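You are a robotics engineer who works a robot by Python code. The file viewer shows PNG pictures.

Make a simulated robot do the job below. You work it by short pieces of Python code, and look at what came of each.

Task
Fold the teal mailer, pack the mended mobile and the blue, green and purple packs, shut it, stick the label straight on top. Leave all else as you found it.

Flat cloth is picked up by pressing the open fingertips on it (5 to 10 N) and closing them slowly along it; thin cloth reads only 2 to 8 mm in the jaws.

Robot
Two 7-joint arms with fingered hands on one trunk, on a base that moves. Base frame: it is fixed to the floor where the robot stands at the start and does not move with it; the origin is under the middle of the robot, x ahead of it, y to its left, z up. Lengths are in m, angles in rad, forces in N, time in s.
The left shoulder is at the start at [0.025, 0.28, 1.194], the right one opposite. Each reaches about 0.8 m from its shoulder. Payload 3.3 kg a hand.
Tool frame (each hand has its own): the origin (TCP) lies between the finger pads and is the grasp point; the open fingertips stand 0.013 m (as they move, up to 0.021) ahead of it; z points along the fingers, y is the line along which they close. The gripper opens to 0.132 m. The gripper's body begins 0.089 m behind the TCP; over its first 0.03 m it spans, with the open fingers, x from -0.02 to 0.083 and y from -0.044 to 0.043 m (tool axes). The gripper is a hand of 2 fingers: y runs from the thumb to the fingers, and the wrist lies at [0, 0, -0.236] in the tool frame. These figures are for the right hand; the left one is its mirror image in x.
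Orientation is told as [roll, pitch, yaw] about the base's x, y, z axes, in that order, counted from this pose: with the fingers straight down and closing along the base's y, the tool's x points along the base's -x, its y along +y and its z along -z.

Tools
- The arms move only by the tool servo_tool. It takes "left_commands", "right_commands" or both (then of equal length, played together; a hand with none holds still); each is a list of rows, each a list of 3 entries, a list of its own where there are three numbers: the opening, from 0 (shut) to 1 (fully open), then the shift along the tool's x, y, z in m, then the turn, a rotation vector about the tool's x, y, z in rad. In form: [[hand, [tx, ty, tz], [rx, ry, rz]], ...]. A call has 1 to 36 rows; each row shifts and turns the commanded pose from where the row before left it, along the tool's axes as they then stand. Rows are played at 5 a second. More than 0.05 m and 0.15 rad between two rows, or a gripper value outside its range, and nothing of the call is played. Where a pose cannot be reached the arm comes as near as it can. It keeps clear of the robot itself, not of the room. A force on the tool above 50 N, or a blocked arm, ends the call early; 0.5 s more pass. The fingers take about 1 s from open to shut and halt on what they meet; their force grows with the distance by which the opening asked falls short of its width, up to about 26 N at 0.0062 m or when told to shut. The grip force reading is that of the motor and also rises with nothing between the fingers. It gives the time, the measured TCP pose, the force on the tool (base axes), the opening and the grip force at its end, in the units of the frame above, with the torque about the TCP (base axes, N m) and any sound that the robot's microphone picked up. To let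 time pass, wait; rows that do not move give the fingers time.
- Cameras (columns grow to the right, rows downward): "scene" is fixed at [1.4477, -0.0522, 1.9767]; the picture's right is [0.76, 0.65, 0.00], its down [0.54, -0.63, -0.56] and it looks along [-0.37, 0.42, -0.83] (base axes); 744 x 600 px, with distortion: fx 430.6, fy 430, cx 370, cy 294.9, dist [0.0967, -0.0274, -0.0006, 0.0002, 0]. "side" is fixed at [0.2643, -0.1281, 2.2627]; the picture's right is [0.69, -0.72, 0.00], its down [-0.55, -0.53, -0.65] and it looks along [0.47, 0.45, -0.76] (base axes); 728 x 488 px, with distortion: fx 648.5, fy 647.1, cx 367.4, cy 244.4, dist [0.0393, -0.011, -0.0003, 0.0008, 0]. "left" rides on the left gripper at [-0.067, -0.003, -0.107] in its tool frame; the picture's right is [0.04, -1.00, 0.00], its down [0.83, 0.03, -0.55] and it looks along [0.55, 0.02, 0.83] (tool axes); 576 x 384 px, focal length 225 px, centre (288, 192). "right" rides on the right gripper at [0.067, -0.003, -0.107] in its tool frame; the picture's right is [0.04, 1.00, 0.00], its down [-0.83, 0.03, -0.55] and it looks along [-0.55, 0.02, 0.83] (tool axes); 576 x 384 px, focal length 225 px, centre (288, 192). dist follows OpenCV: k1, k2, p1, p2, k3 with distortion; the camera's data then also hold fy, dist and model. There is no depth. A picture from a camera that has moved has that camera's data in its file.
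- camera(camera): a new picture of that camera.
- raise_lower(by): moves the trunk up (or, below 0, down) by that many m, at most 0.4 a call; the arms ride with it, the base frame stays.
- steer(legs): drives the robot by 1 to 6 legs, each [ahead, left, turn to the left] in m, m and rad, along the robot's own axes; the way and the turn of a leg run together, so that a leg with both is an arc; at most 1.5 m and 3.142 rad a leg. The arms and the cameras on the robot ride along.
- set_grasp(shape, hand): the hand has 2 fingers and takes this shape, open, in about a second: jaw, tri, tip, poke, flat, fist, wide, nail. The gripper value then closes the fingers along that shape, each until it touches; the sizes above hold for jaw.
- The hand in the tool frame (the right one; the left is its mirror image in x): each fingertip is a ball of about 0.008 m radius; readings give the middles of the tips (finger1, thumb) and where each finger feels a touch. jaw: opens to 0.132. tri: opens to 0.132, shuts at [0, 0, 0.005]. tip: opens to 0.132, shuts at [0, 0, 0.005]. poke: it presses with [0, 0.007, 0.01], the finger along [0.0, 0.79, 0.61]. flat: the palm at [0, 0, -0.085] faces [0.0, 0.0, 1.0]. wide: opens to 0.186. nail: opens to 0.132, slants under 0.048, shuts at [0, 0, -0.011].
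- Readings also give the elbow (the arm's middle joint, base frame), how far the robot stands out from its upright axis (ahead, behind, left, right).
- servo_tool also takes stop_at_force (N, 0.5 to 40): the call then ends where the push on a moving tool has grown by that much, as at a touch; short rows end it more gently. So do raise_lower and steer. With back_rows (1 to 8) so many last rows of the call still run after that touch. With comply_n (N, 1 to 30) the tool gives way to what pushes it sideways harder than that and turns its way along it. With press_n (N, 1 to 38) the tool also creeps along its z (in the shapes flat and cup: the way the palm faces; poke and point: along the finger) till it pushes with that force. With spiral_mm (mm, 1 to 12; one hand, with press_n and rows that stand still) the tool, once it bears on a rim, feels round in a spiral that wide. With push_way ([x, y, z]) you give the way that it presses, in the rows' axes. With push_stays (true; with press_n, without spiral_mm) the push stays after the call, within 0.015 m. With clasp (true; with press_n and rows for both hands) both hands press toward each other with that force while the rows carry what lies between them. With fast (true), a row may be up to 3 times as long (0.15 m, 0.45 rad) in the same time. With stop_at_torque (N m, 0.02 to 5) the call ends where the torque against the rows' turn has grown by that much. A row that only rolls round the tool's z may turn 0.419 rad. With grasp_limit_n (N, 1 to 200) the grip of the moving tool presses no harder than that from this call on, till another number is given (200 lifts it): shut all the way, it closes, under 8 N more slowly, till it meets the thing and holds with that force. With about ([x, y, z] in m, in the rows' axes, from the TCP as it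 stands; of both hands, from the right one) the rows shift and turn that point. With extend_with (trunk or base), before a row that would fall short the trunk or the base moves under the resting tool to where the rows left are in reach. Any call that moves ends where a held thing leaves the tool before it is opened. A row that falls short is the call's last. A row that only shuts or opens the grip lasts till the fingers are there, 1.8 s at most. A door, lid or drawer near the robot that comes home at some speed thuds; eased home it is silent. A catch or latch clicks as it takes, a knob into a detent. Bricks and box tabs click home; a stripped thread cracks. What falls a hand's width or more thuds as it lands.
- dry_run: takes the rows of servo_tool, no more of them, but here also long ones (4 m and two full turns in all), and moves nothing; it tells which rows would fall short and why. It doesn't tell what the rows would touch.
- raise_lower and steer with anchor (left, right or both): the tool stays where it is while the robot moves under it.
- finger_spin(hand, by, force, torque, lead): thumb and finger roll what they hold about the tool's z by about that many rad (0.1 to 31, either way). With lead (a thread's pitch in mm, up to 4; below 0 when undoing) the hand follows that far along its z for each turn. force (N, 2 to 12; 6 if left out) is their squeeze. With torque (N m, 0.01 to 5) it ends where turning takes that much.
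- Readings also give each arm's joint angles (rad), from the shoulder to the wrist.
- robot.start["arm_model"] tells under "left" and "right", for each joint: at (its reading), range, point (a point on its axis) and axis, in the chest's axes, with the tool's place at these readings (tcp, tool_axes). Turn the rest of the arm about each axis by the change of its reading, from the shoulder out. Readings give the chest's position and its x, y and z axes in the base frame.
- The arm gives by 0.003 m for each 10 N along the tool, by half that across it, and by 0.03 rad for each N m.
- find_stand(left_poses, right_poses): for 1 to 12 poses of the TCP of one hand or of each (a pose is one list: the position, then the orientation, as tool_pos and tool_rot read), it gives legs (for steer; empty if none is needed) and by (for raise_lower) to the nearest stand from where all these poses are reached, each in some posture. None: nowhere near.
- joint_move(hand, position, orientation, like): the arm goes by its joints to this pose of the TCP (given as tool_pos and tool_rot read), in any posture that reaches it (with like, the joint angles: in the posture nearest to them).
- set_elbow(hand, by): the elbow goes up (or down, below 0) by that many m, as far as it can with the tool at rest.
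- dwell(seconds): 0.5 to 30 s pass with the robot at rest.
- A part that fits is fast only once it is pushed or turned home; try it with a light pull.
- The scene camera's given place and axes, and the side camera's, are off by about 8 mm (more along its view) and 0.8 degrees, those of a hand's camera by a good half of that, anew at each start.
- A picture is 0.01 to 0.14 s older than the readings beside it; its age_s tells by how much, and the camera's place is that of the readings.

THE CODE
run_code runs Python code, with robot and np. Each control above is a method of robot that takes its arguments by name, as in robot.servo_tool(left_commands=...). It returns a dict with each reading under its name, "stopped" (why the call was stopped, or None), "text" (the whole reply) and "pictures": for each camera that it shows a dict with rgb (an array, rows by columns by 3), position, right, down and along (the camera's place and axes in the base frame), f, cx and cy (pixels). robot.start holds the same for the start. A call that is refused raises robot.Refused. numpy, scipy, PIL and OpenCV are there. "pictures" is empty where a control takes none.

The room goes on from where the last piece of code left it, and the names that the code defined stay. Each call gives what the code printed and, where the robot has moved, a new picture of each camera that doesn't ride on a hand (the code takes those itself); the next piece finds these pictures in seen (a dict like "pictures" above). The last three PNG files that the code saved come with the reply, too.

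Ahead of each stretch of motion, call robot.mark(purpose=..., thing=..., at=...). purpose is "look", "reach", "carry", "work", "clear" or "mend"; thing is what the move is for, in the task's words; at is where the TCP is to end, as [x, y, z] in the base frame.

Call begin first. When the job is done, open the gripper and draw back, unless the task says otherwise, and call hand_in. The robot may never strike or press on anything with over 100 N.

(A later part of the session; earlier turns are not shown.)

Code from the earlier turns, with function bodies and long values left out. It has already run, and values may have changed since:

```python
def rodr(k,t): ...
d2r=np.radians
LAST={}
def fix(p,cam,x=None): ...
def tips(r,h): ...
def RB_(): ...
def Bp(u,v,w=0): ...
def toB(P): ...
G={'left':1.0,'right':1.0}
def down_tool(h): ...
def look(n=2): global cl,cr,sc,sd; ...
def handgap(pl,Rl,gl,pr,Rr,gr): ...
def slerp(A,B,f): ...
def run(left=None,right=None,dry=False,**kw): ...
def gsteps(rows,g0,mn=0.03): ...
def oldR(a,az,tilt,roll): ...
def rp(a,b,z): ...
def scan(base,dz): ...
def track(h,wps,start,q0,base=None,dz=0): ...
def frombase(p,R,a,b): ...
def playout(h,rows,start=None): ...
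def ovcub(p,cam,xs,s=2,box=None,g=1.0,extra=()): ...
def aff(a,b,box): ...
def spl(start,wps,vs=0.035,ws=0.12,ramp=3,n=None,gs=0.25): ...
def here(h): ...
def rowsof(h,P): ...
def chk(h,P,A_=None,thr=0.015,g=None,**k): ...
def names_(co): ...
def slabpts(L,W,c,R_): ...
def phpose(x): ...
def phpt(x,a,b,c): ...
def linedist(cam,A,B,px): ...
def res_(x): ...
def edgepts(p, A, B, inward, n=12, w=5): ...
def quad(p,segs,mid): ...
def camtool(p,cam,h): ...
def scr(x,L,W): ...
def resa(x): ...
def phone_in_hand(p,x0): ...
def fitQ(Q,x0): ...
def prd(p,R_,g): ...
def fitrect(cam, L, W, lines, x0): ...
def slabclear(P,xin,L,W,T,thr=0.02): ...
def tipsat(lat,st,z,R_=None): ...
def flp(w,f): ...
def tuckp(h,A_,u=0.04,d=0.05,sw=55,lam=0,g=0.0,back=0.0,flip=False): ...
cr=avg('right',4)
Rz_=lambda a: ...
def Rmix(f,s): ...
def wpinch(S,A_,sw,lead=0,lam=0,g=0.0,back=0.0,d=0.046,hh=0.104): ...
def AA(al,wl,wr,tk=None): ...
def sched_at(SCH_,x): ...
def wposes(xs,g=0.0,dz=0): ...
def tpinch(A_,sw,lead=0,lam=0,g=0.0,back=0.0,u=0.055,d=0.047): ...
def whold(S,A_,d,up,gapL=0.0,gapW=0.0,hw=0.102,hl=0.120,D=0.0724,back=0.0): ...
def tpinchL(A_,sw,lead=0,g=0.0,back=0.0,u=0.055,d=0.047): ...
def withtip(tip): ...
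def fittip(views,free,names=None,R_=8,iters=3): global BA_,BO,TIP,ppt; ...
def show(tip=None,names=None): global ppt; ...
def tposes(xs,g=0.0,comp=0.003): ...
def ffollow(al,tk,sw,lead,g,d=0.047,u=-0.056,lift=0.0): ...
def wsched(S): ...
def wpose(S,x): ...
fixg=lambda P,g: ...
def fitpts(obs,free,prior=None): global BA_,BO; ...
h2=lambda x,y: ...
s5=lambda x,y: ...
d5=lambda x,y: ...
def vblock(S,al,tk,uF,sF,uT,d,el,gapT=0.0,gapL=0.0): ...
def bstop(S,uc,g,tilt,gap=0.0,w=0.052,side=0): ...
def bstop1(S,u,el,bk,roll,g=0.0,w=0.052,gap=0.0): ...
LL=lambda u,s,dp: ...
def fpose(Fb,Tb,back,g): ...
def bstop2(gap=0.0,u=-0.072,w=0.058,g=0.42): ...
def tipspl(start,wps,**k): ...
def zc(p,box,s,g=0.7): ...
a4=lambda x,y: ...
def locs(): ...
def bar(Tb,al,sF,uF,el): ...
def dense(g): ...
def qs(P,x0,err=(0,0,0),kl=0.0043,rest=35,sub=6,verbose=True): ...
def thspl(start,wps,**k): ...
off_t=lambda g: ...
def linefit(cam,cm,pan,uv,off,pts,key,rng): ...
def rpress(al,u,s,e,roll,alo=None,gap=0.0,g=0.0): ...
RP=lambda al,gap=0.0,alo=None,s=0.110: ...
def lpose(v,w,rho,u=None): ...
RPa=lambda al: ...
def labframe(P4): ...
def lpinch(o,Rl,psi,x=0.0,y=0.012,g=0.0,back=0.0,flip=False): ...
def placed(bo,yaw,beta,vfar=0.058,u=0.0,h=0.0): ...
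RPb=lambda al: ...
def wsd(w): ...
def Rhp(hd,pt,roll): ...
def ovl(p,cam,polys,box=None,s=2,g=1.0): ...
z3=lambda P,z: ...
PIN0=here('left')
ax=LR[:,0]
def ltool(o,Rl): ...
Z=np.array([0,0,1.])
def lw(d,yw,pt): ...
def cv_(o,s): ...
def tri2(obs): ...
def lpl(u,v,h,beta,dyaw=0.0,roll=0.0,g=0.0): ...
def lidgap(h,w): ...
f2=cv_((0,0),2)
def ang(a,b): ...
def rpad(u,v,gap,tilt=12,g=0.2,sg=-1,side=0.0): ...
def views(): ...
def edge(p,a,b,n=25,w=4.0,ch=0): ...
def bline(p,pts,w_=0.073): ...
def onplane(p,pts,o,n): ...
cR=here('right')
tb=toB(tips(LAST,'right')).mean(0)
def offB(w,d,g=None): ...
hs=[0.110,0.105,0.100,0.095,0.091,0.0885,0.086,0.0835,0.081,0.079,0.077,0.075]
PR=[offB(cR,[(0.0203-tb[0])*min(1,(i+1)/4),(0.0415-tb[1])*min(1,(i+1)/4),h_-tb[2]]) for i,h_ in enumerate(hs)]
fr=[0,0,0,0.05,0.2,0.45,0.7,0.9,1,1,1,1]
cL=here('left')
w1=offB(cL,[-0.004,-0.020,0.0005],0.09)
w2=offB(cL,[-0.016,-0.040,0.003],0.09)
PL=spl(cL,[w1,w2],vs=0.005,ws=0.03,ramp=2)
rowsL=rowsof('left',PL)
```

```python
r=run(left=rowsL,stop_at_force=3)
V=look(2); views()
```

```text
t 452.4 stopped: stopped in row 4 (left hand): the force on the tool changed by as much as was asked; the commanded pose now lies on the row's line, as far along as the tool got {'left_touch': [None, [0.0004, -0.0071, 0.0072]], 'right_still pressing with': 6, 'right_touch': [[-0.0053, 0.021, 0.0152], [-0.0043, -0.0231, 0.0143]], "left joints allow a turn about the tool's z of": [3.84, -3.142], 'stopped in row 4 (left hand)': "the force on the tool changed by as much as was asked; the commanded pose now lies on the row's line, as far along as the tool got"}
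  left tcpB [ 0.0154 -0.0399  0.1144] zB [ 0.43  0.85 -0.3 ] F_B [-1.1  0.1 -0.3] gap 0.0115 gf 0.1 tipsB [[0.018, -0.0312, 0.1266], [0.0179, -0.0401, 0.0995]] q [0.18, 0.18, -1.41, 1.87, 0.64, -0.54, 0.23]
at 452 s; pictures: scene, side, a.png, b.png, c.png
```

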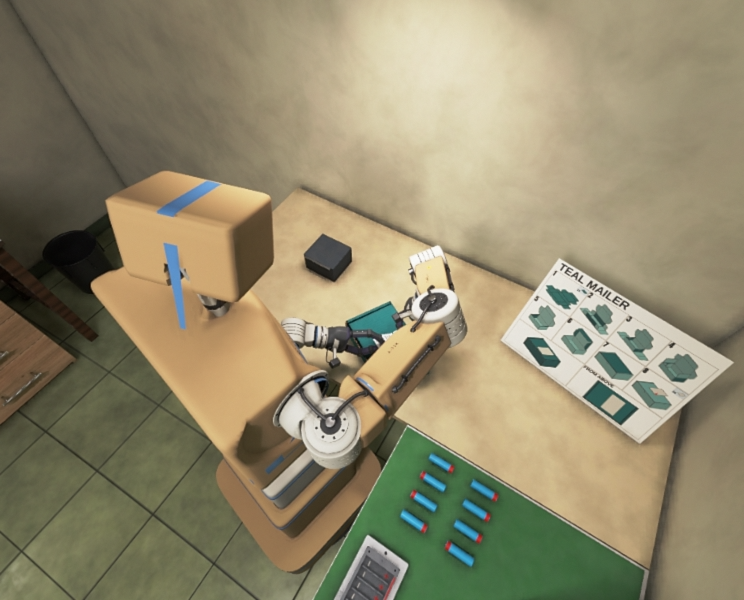

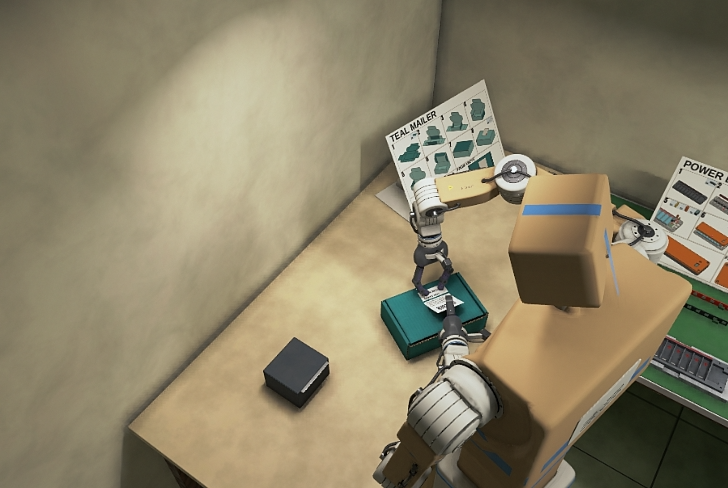

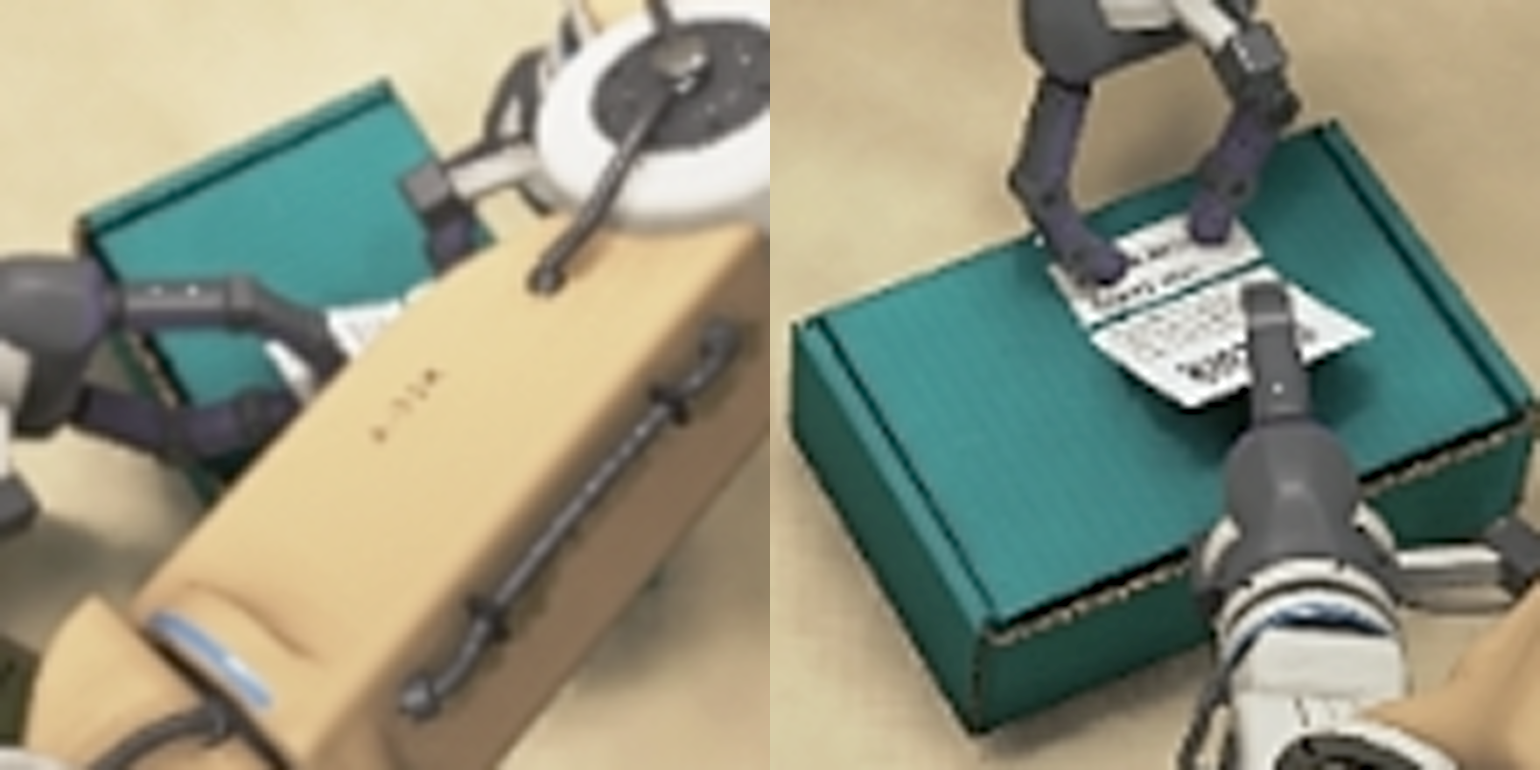

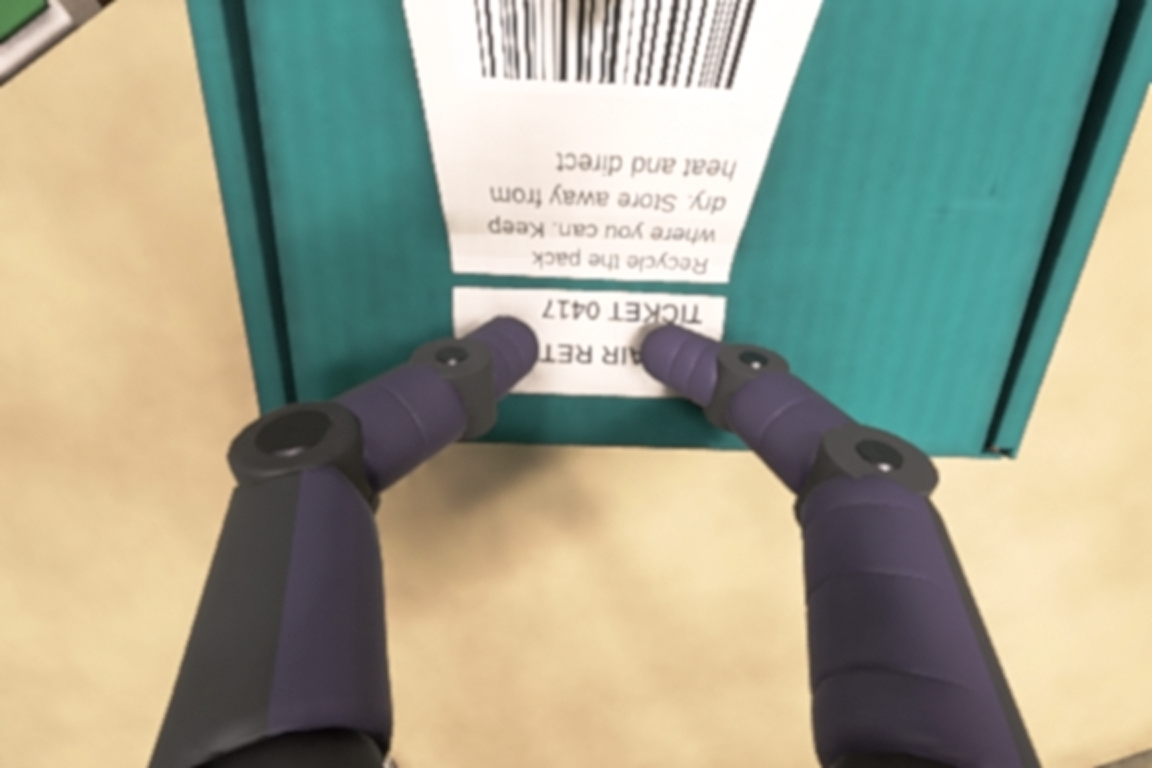

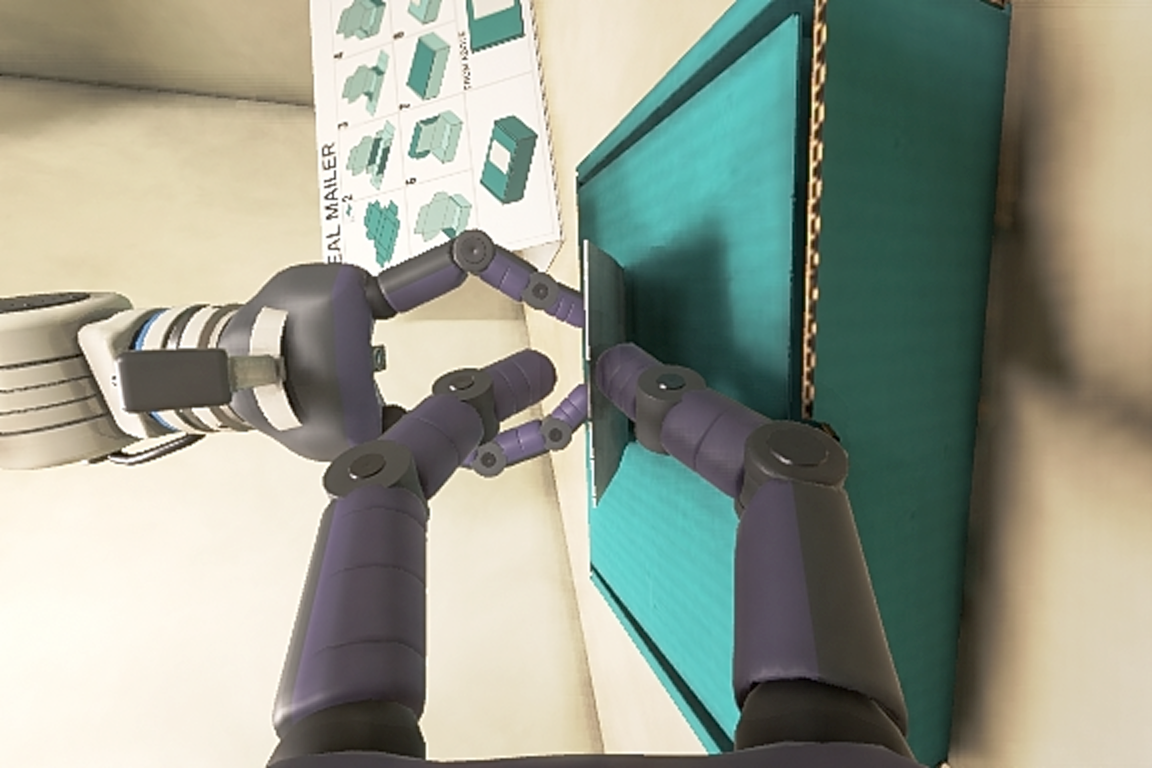

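```python
robot.mark(purpose='work',thing='label',at=here('right')[0].round(3).tolist())
r=run(right=[[0.2,[0,0,0],[0,0,0]]]*4,press_n=11,push_stays=True,push_way=down_tool('right'))
cL=here('left')
robot.mark(purpose='clear',thing='label',at=offB(cL,[0,-0.03,0])[0].round(3).tolist())
PL=[offB(cL,[0,-0.005*(i+1),-0.0003*(i+1)],0.09) for i in range(6)]
r=run(left=rowsof('left',PL),stop_at_force=7)
V=look(2); views()
CR=fix(cr,'right')
print('label far',bline(CR,edge(CR,f2(520,393),f2(660,396),w=5)),'lid back',bline(CR,edge(CR,f2(480,443),f2(740,451))))
```

```text
t 453.7 stopped: None {'left_mean force': [-0.09, 0.48, -0.39], 'left_touch': [None, [0.001, -0.008, 0.0074]], 'right_mean force': [-0.3, -0.64, 9.46], 'right_still pressing with': 11, 'right_touch': [[-0.005, 0.0193, 0.0139], [-0.0048, -0.0237, 0.0132]], "right joints allow a turn about the tool's z of": [1.745, -4.712]}
  right tcpB [0.0177 0.0444 0.0871] zB [-0.   -0.28 -0.96] F_B [-0.5 -0.4 12.4] gap 0.0269 gf 0.1 tipsB [[-0.0042, 0.0435, 0.0822], [0.0393, 0.0436, 0.0836]] q [1.62, 0.01, -2.07, 1.01, -1.22, 0.56, 1.31]
t 455.0 stopped: stopped in row 4 (left hand): the force on the tool changed by as much as was asked; the commanded pose now lies on the row's line, as far along as the tool got {'left_touch': [None, [0.0007, -0.0068, 0.0054]], 'right_still pressing with': 11, 'right_touch': [[-0.0046, 0.0197, 0.0127], [-0.0049, -0.024, 0.0135]], "left joints allow a turn about the tool's z of": [3.84, -3.142], 'stopped in row 4 (left hand)': "the force on the tool changed by as much as was asked; the commanded pose now lies on the row's line, as far along as the tool got"}
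  left tcpB [ 0.0157 -0.0443  0.1127] zB [ 0.43  0.85 -0.3 ] F_B [ 1.6  3.1 -1.3] gap 0.0138 gf 0.1 tipsB [[0.0183, -0.0356, 0.1249], [0.0177, -0.0459, 0.0972]] q [0.17, 0.18, -1.41, 1.87, 0.65, -0.53, 0.22]
label far (array([0.0173, 0.0565]), 0.03, 0.08) lid back (array([0.0103, 0.0727]), 0.15, 0.1)
at 455 s; pictures: scene, side, a.png, b.png, c.png
```

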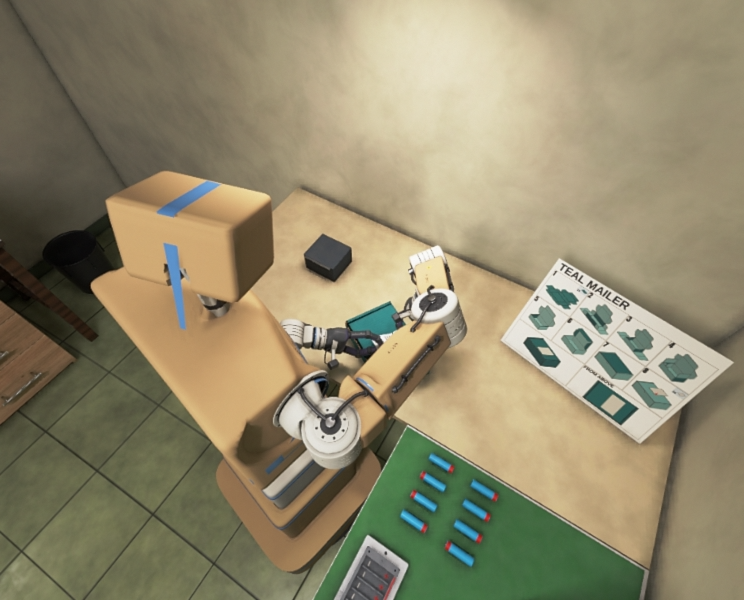

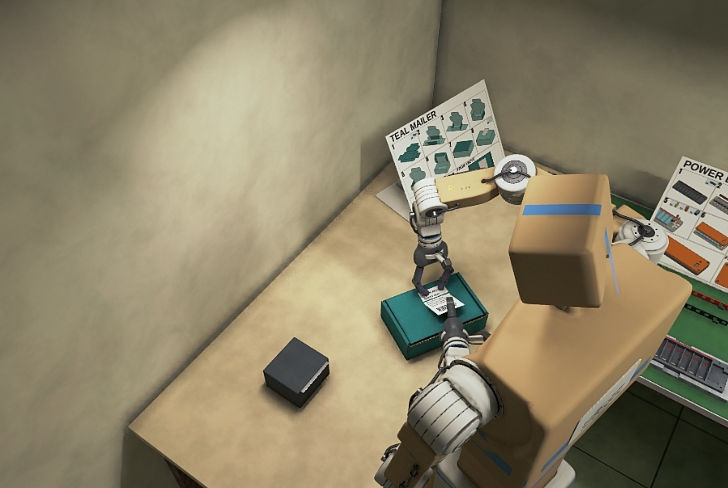

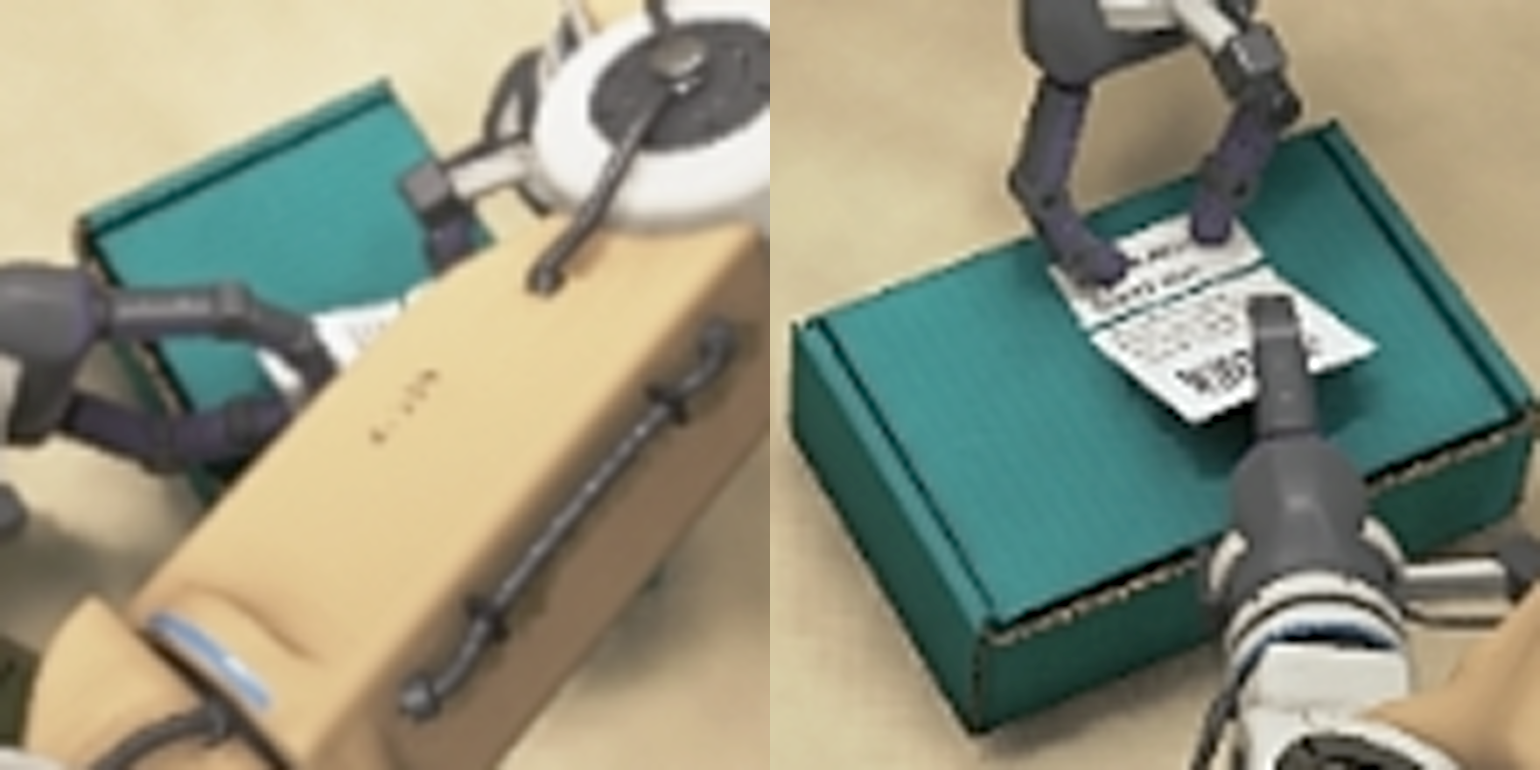

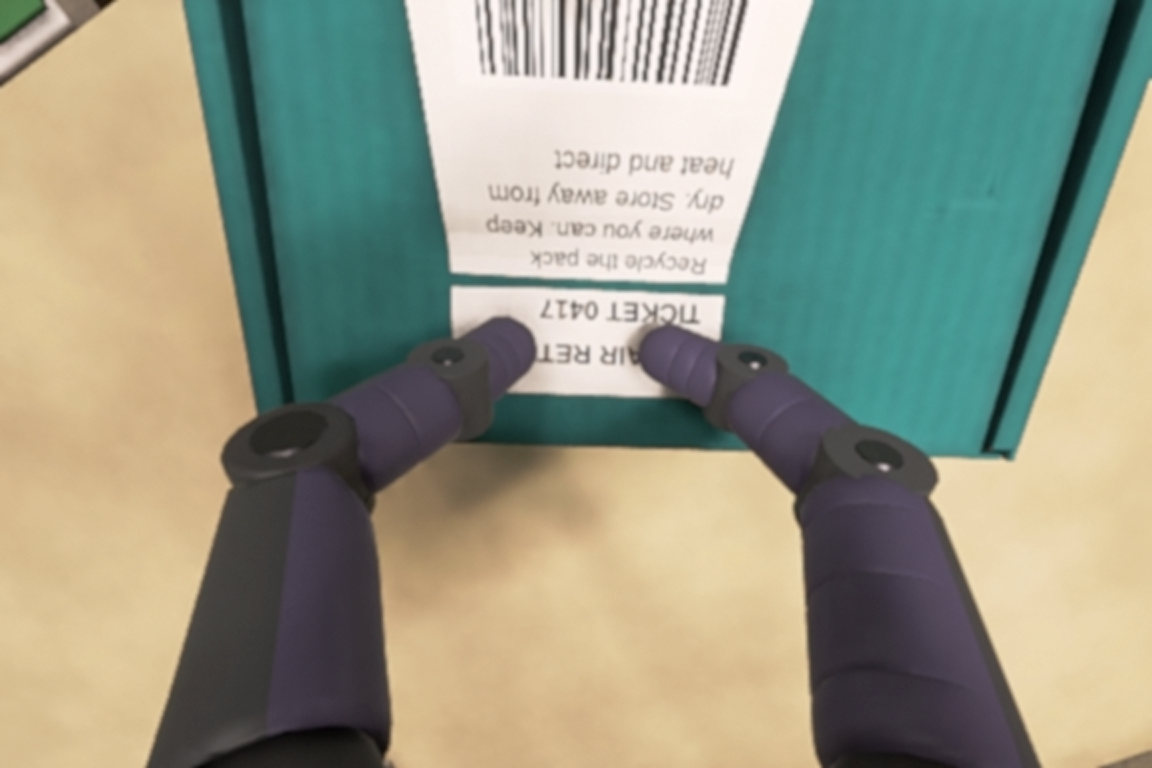

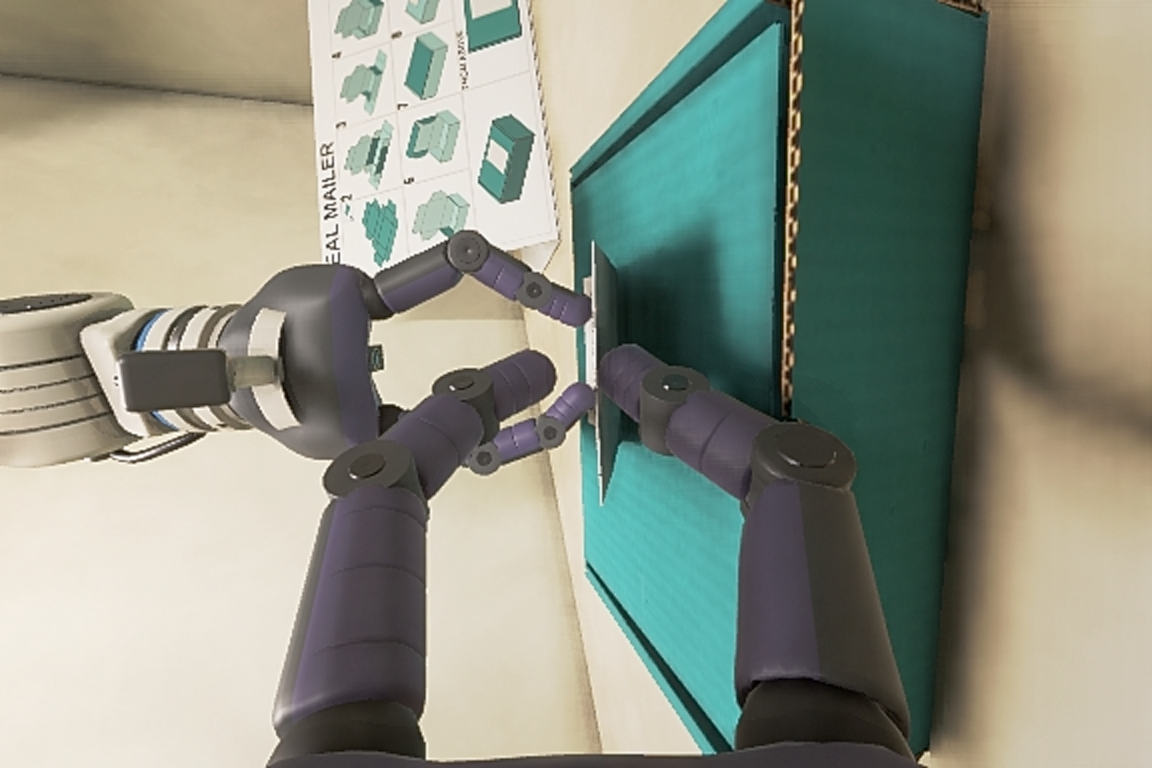

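```python
cL=here('left'); yB=RB_().T@cL[1][:,1]
up=yB*0.066*0.14
PL=[offB(cL,up*0.5,0.16),offB(cL,up,0.23),offB(cL,up,0.23),offB(cL,up,0.23)]+[offB(cL,up+np.array([0,-0.0022*(i+1),-0.0001*(i+1)]),0.23) for i in range(11)]
print([lidgap('left',w) for w in PL[::3]],handgap(*PL[3],*here('right')))
r=run(left=rowsof('left',PL),stop_at_force=6)
V=look(2); views()
CR=fix(cr,'right')
print('label far',bline(CR,edge(CR,f2(520,393),f2(660,396),w=5)),'lid back',bline(CR,edge(CR,f2(480,443),f2(740,451))))
print(LAST['left_fingertips'])
```

```text
[('t1', 7.3), ('t1', 9.7), ('t1', 10.0), ('t1', 10.4), ('t1', 10.8)] ('f1', 'cam', 47)
t 458.5 stopped: None {'right_still pressing with': 11, 'right_touch': [None, [-0.0042, -0.0222, 0.0135]], "left joints allow a turn about the tool's z of": [3.491, -3.142]}
  left tcpB [ 0.0185 -0.0662  0.1214] zB [ 0.43  0.85 -0.3 ] F_B [0.2 0.3 0.6] gap 0.031 gf 0.0 tipsB [[0.0203, -0.0538, 0.141], [0.0205, -0.0701, 0.0988]] q [0.11, 0.19, -1.44, 1.94, 0.72, -0.54, 0.12]
label far (array([0.0178, 0.0551]), 0.12, 0.08) lid back (array([0.0109, 0.0713]), 0.17, 0.09)
[[0.0004, 0.0226, 0.0054], [-0.0001, -0.0226, 0.0044]]
at 458 s; pictures: scene, side, a.png, b.png, c.png
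```

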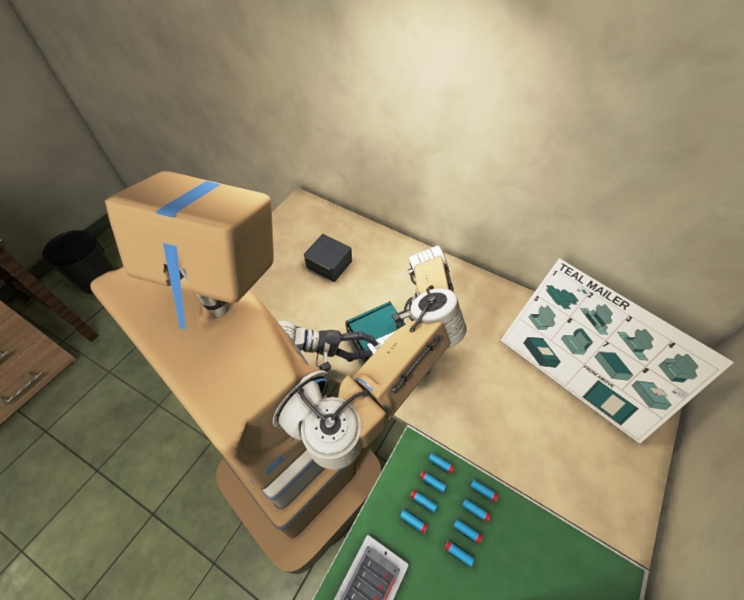

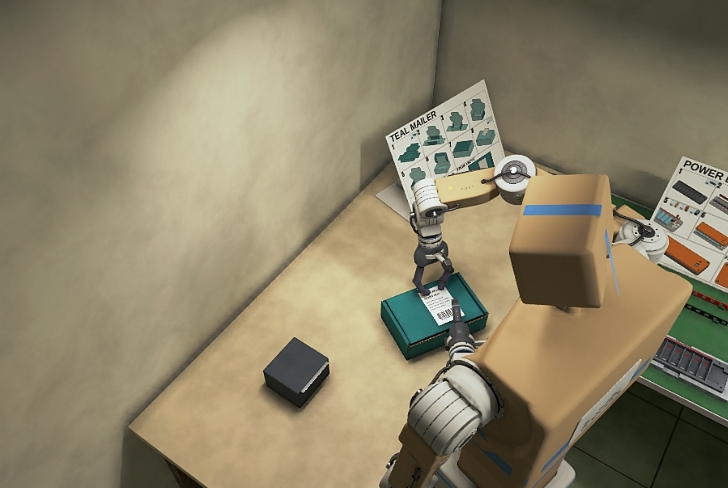

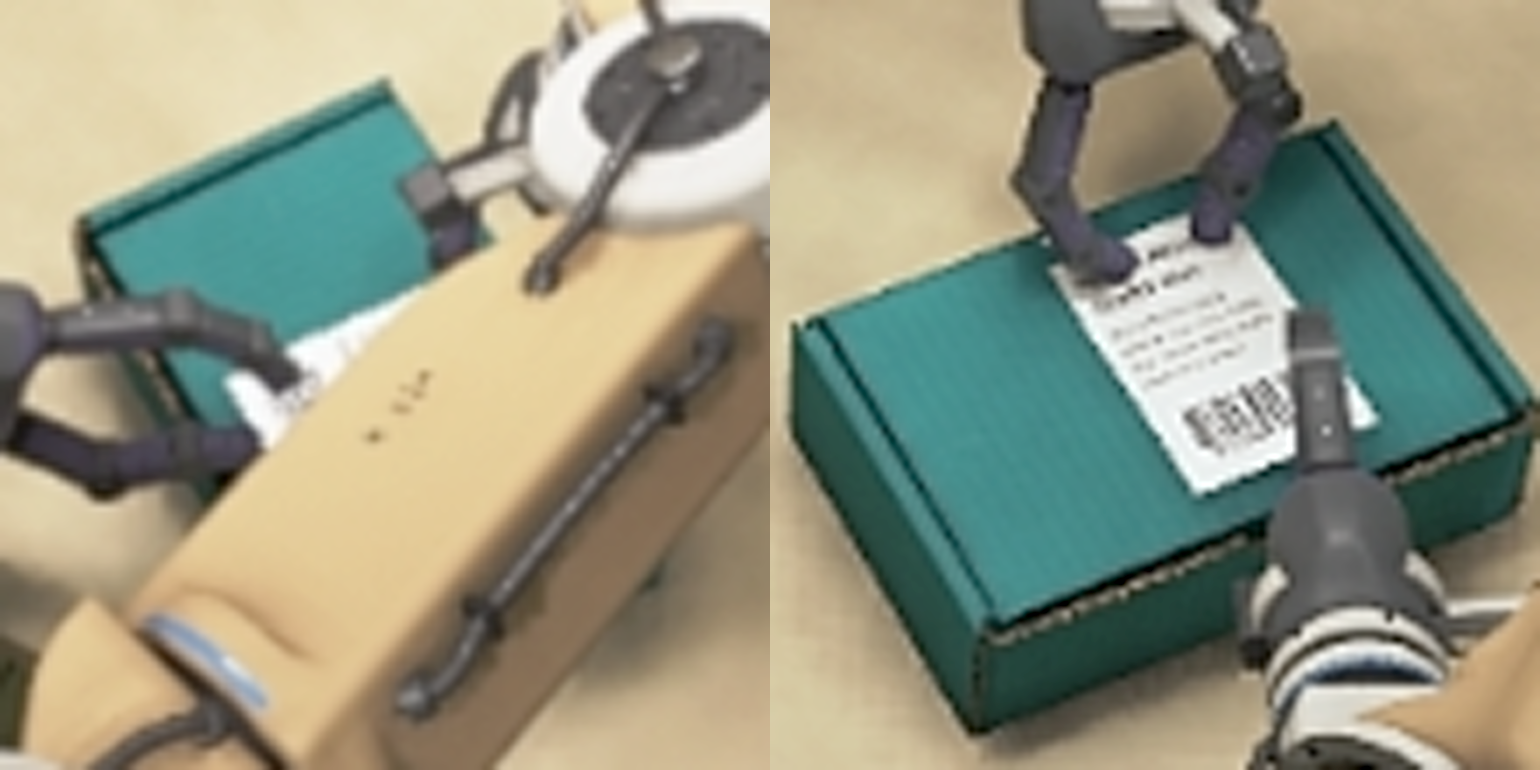

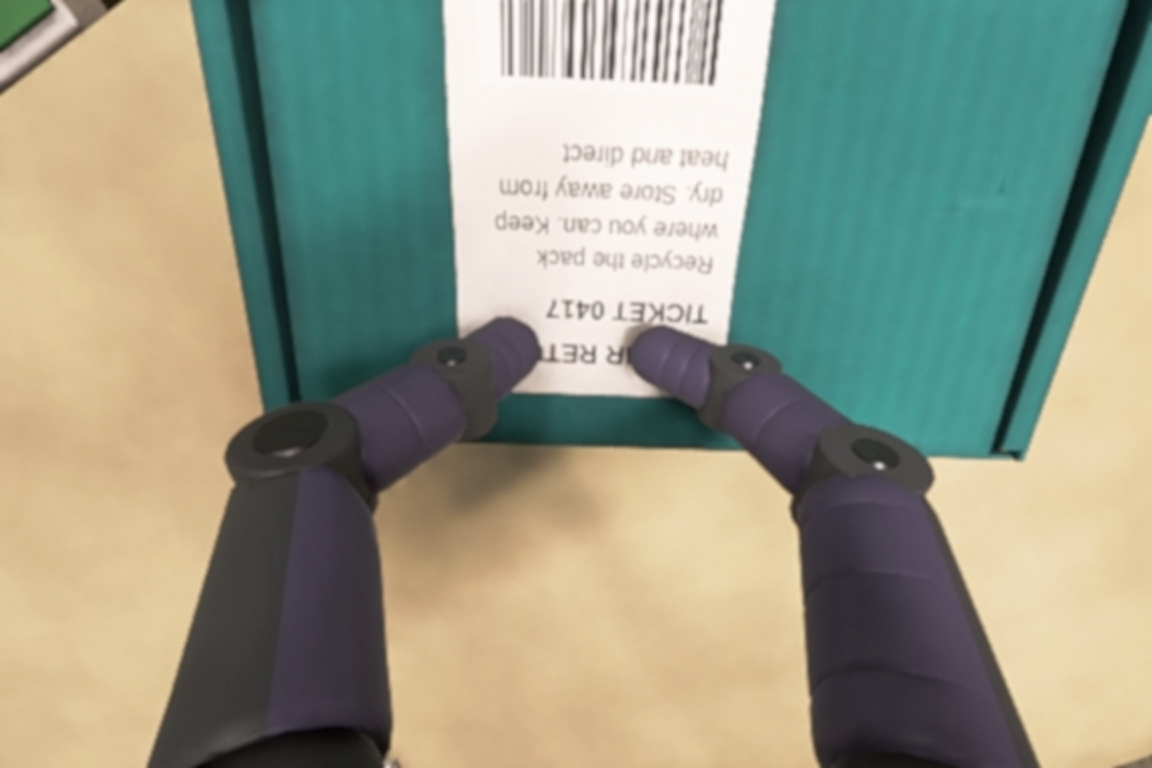

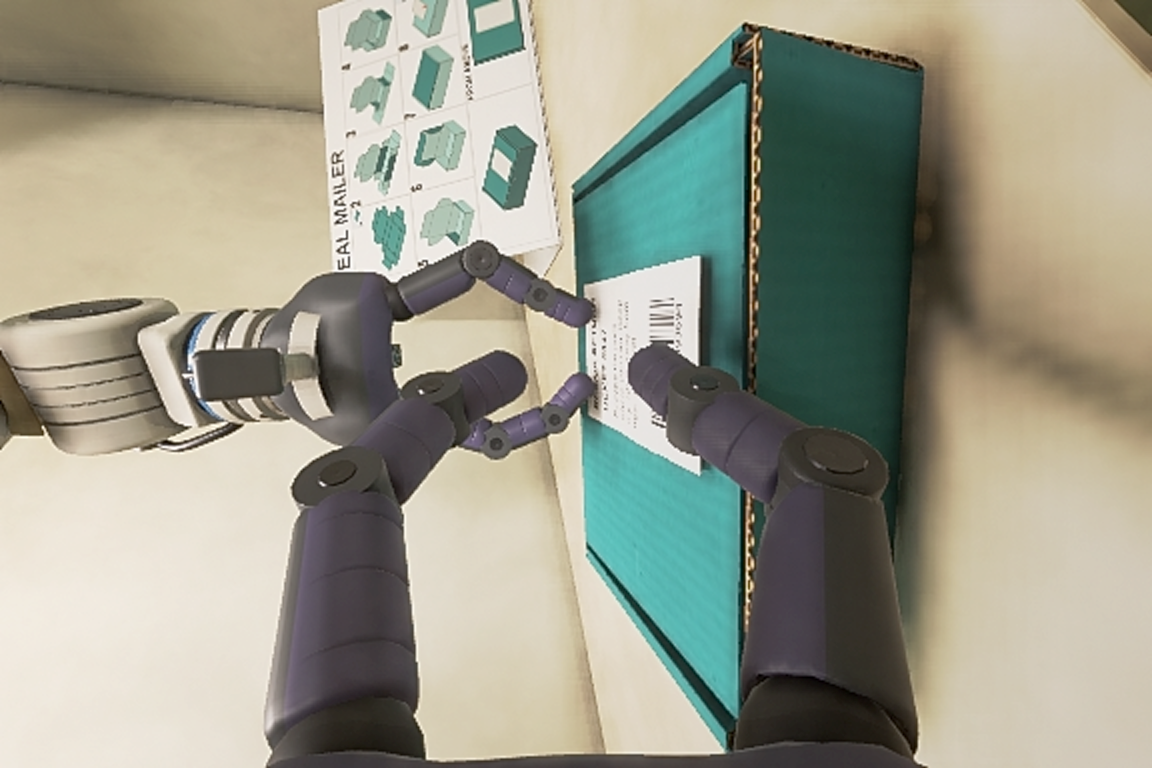

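```python
cL=here('left'); cR=here('right')
e1=offB(cL,[-0.05,0.004,0.016],0.3)
eF=(np.array([0.905,0.455,0.962]),rodr(Z,d2r(-10))@rodr(ax,-d2r(2))@PIN0[1],0.7)
e1=(e1[0],slerp(cL[1],eF[1],0.2),0.3)
PL=spl(cL,[e1,eF],vs=0.025,ws=0.07,ramp=3,gs=0.08)
tb=toB(tips(LAST,'right')).mean(0); print(tb)
uL=0.0195
r1=offB(cR,[0,-0.001,0.010]); r2=offB(cR,[uL-tb[0],-0.022,0.014]); r3=offB(cR,[uL-tb[0],0.0-tb[1],0.005])
PR=spl(cR,[r1,r2,r3],vs=0.007,ws=0.1,ramp=2,n=len(PL))
print(len(PL),len(PR),[round(float(wsd(w)),3) for w in PL]); print([lidgap('left',w)[1] for w in PL]); print([handgap(*a,*b)[2] for a,b in zip(PL,PR)]); print([prd(*w)[3] for w in PL])
rowsL=gsteps(rowsof('left',PL),G['left']); rowsR=rowsof('right',PR)
r=run(left=rowsL,right=rowsR,dry=True)
```

```text
[0.0218 0.0415 0.0828]
11 11 [0.299, 0.29, 0.279, 0.273, 0.27, 0.268, 0.268, 0.269, 0.272, 0.275, 0.276]
[14.9, 19.4, 23.5, 22.1, 19.8, 17.0, 15.3, 24.4, 43.5, 58.2, 65.8]
[63, 63, 64, 73, 83, 92, 105, 123, 142, 154, 160]
[269, 261, 247, 233, 219, 204, 180, 157, 133, 117, 108]
DRY 11 every row is in reach
left fingertips at the last pose, as now bent (base frame): [[0.907, 0.462, 0.984], [0.907, 0.459, 0.938]]
right fingertips at the last pose, as now bent (base frame): [[1.101, 0.428, 0.905], [1.135, 0.415, 0.905]]
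at 458 s; pictures: scene, side
```

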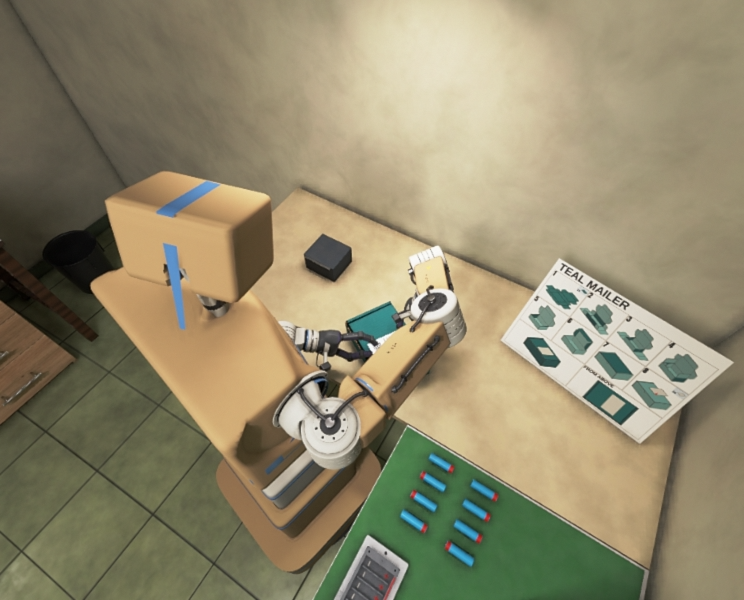

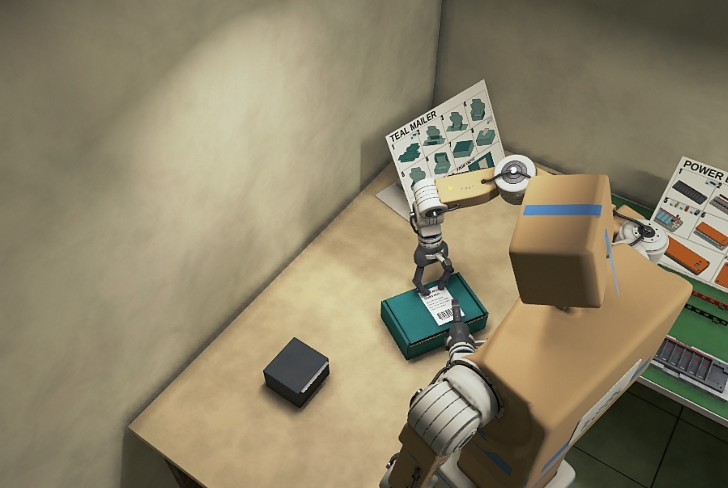

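```python
e1=offB(cL,[-0.05,0.014,0.018],0.3); eF=(np.array([0.905,0.465,0.962]),eF[1],0.7); e1=(e1[0],slerp(cL[1],eF[1],0.25),0.3)
PL=spl(cL,[e1,eF],vs=0.025,ws=0.07,ramp=3,gs=0.08)
r1=offB(cR,[0,-0.0005,0.012]); r2=offB(cR,[uL-tb[0],-0.022,0.017]); r3=offB(cR,[uL-tb[0],0.0-tb[1],0.008])
PR=spl(cR,[r1,r2,r3],vs=0.007,ws=0.1,ramp=2,n=len(PL))
print([round(float(wsd(w)),3) for w in PL],min(lidgap('left',w)[1] for w in PL),min(handgap(*a,*b)[2] for a,b in zip(PL,PR)))
rowsL=gsteps(rowsof('left',PL),G['left']); rowsR=rowsof('right',PR)
robot.mark(purpose='work',thing='label',at=Bp(uL,0.001,0.085).round(3).tolist())
r=run(left=rowsL,right=rowsR)
if not r['stopped']:
    r=run(right=[[0.2,[0,0,0],[0,0,0]]]*7,press_n=10,push_way=down_tool('right'))
V=look(2); views()
```

```text
[0.3, 0.294, 0.286, 0.282, 0.279, 0.278, 0.277, 0.278, 0.279, 0.281, 0.281] 14.8 59
t 461.9 stopped: None {"left joints allow a turn about the tool's z of": [3.316, -2.967], "right joints allow a turn about the tool's z of": [1.571, -4.887]}
  left tcpB [-0.1974 -0.0336  0.1413] zB [ 0.11  0.99 -0.03] F_B [ 0.2 -1.   0.6] gap 0.0904 gf 0.0 tipsB [[-0.1975, -0.0272, 0.1958], [-0.1956, -0.0303, 0.0861]] q [0.09, 0.55, -1.3, 1.96, 0.91, -0.12, 0.25]
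  right tcpB [0.0165 0.     0.0913] zB [-0.   -0.28 -0.96] F_B [ 0.5 -0.  -0.7] gap 0.0253 gf 0.1 tipsB [[-0.0049, -0.0009, 0.085], [0.039, -0.0015, 0.0864]] q [1.61, 0.11, -1.94, 1.31, -1.24, 0.39, 1.5]
t 463.5 stopped: None {'left_mean force': [0.01, -0.04, -0.1], 'right_mean force': [0.22, -0.88, 7.36], 'right_touch': [[-0.0044, 0.0208, 0.0143], [-0.005, -0.0236, 0.0133]], "right joints allow a turn about the tool's z of": [1.571, -4.887]}
  right tcpB [0.017  0.0006 0.087 ] zB [-0.   -0.28 -0.96] F_B [ 1.3 -1.9  8.9] gap 0.0281 gf 0.1 tipsB [[-0.0041, -0.0011, 0.0824], [0.0394, -0.001, 0.0821]] q [1.6, 0.1, -1.94, 1.29, -1.24, 0.39, 1.49]
at 464 s; pictures: scene, side, a.png, b.png, c.png
```

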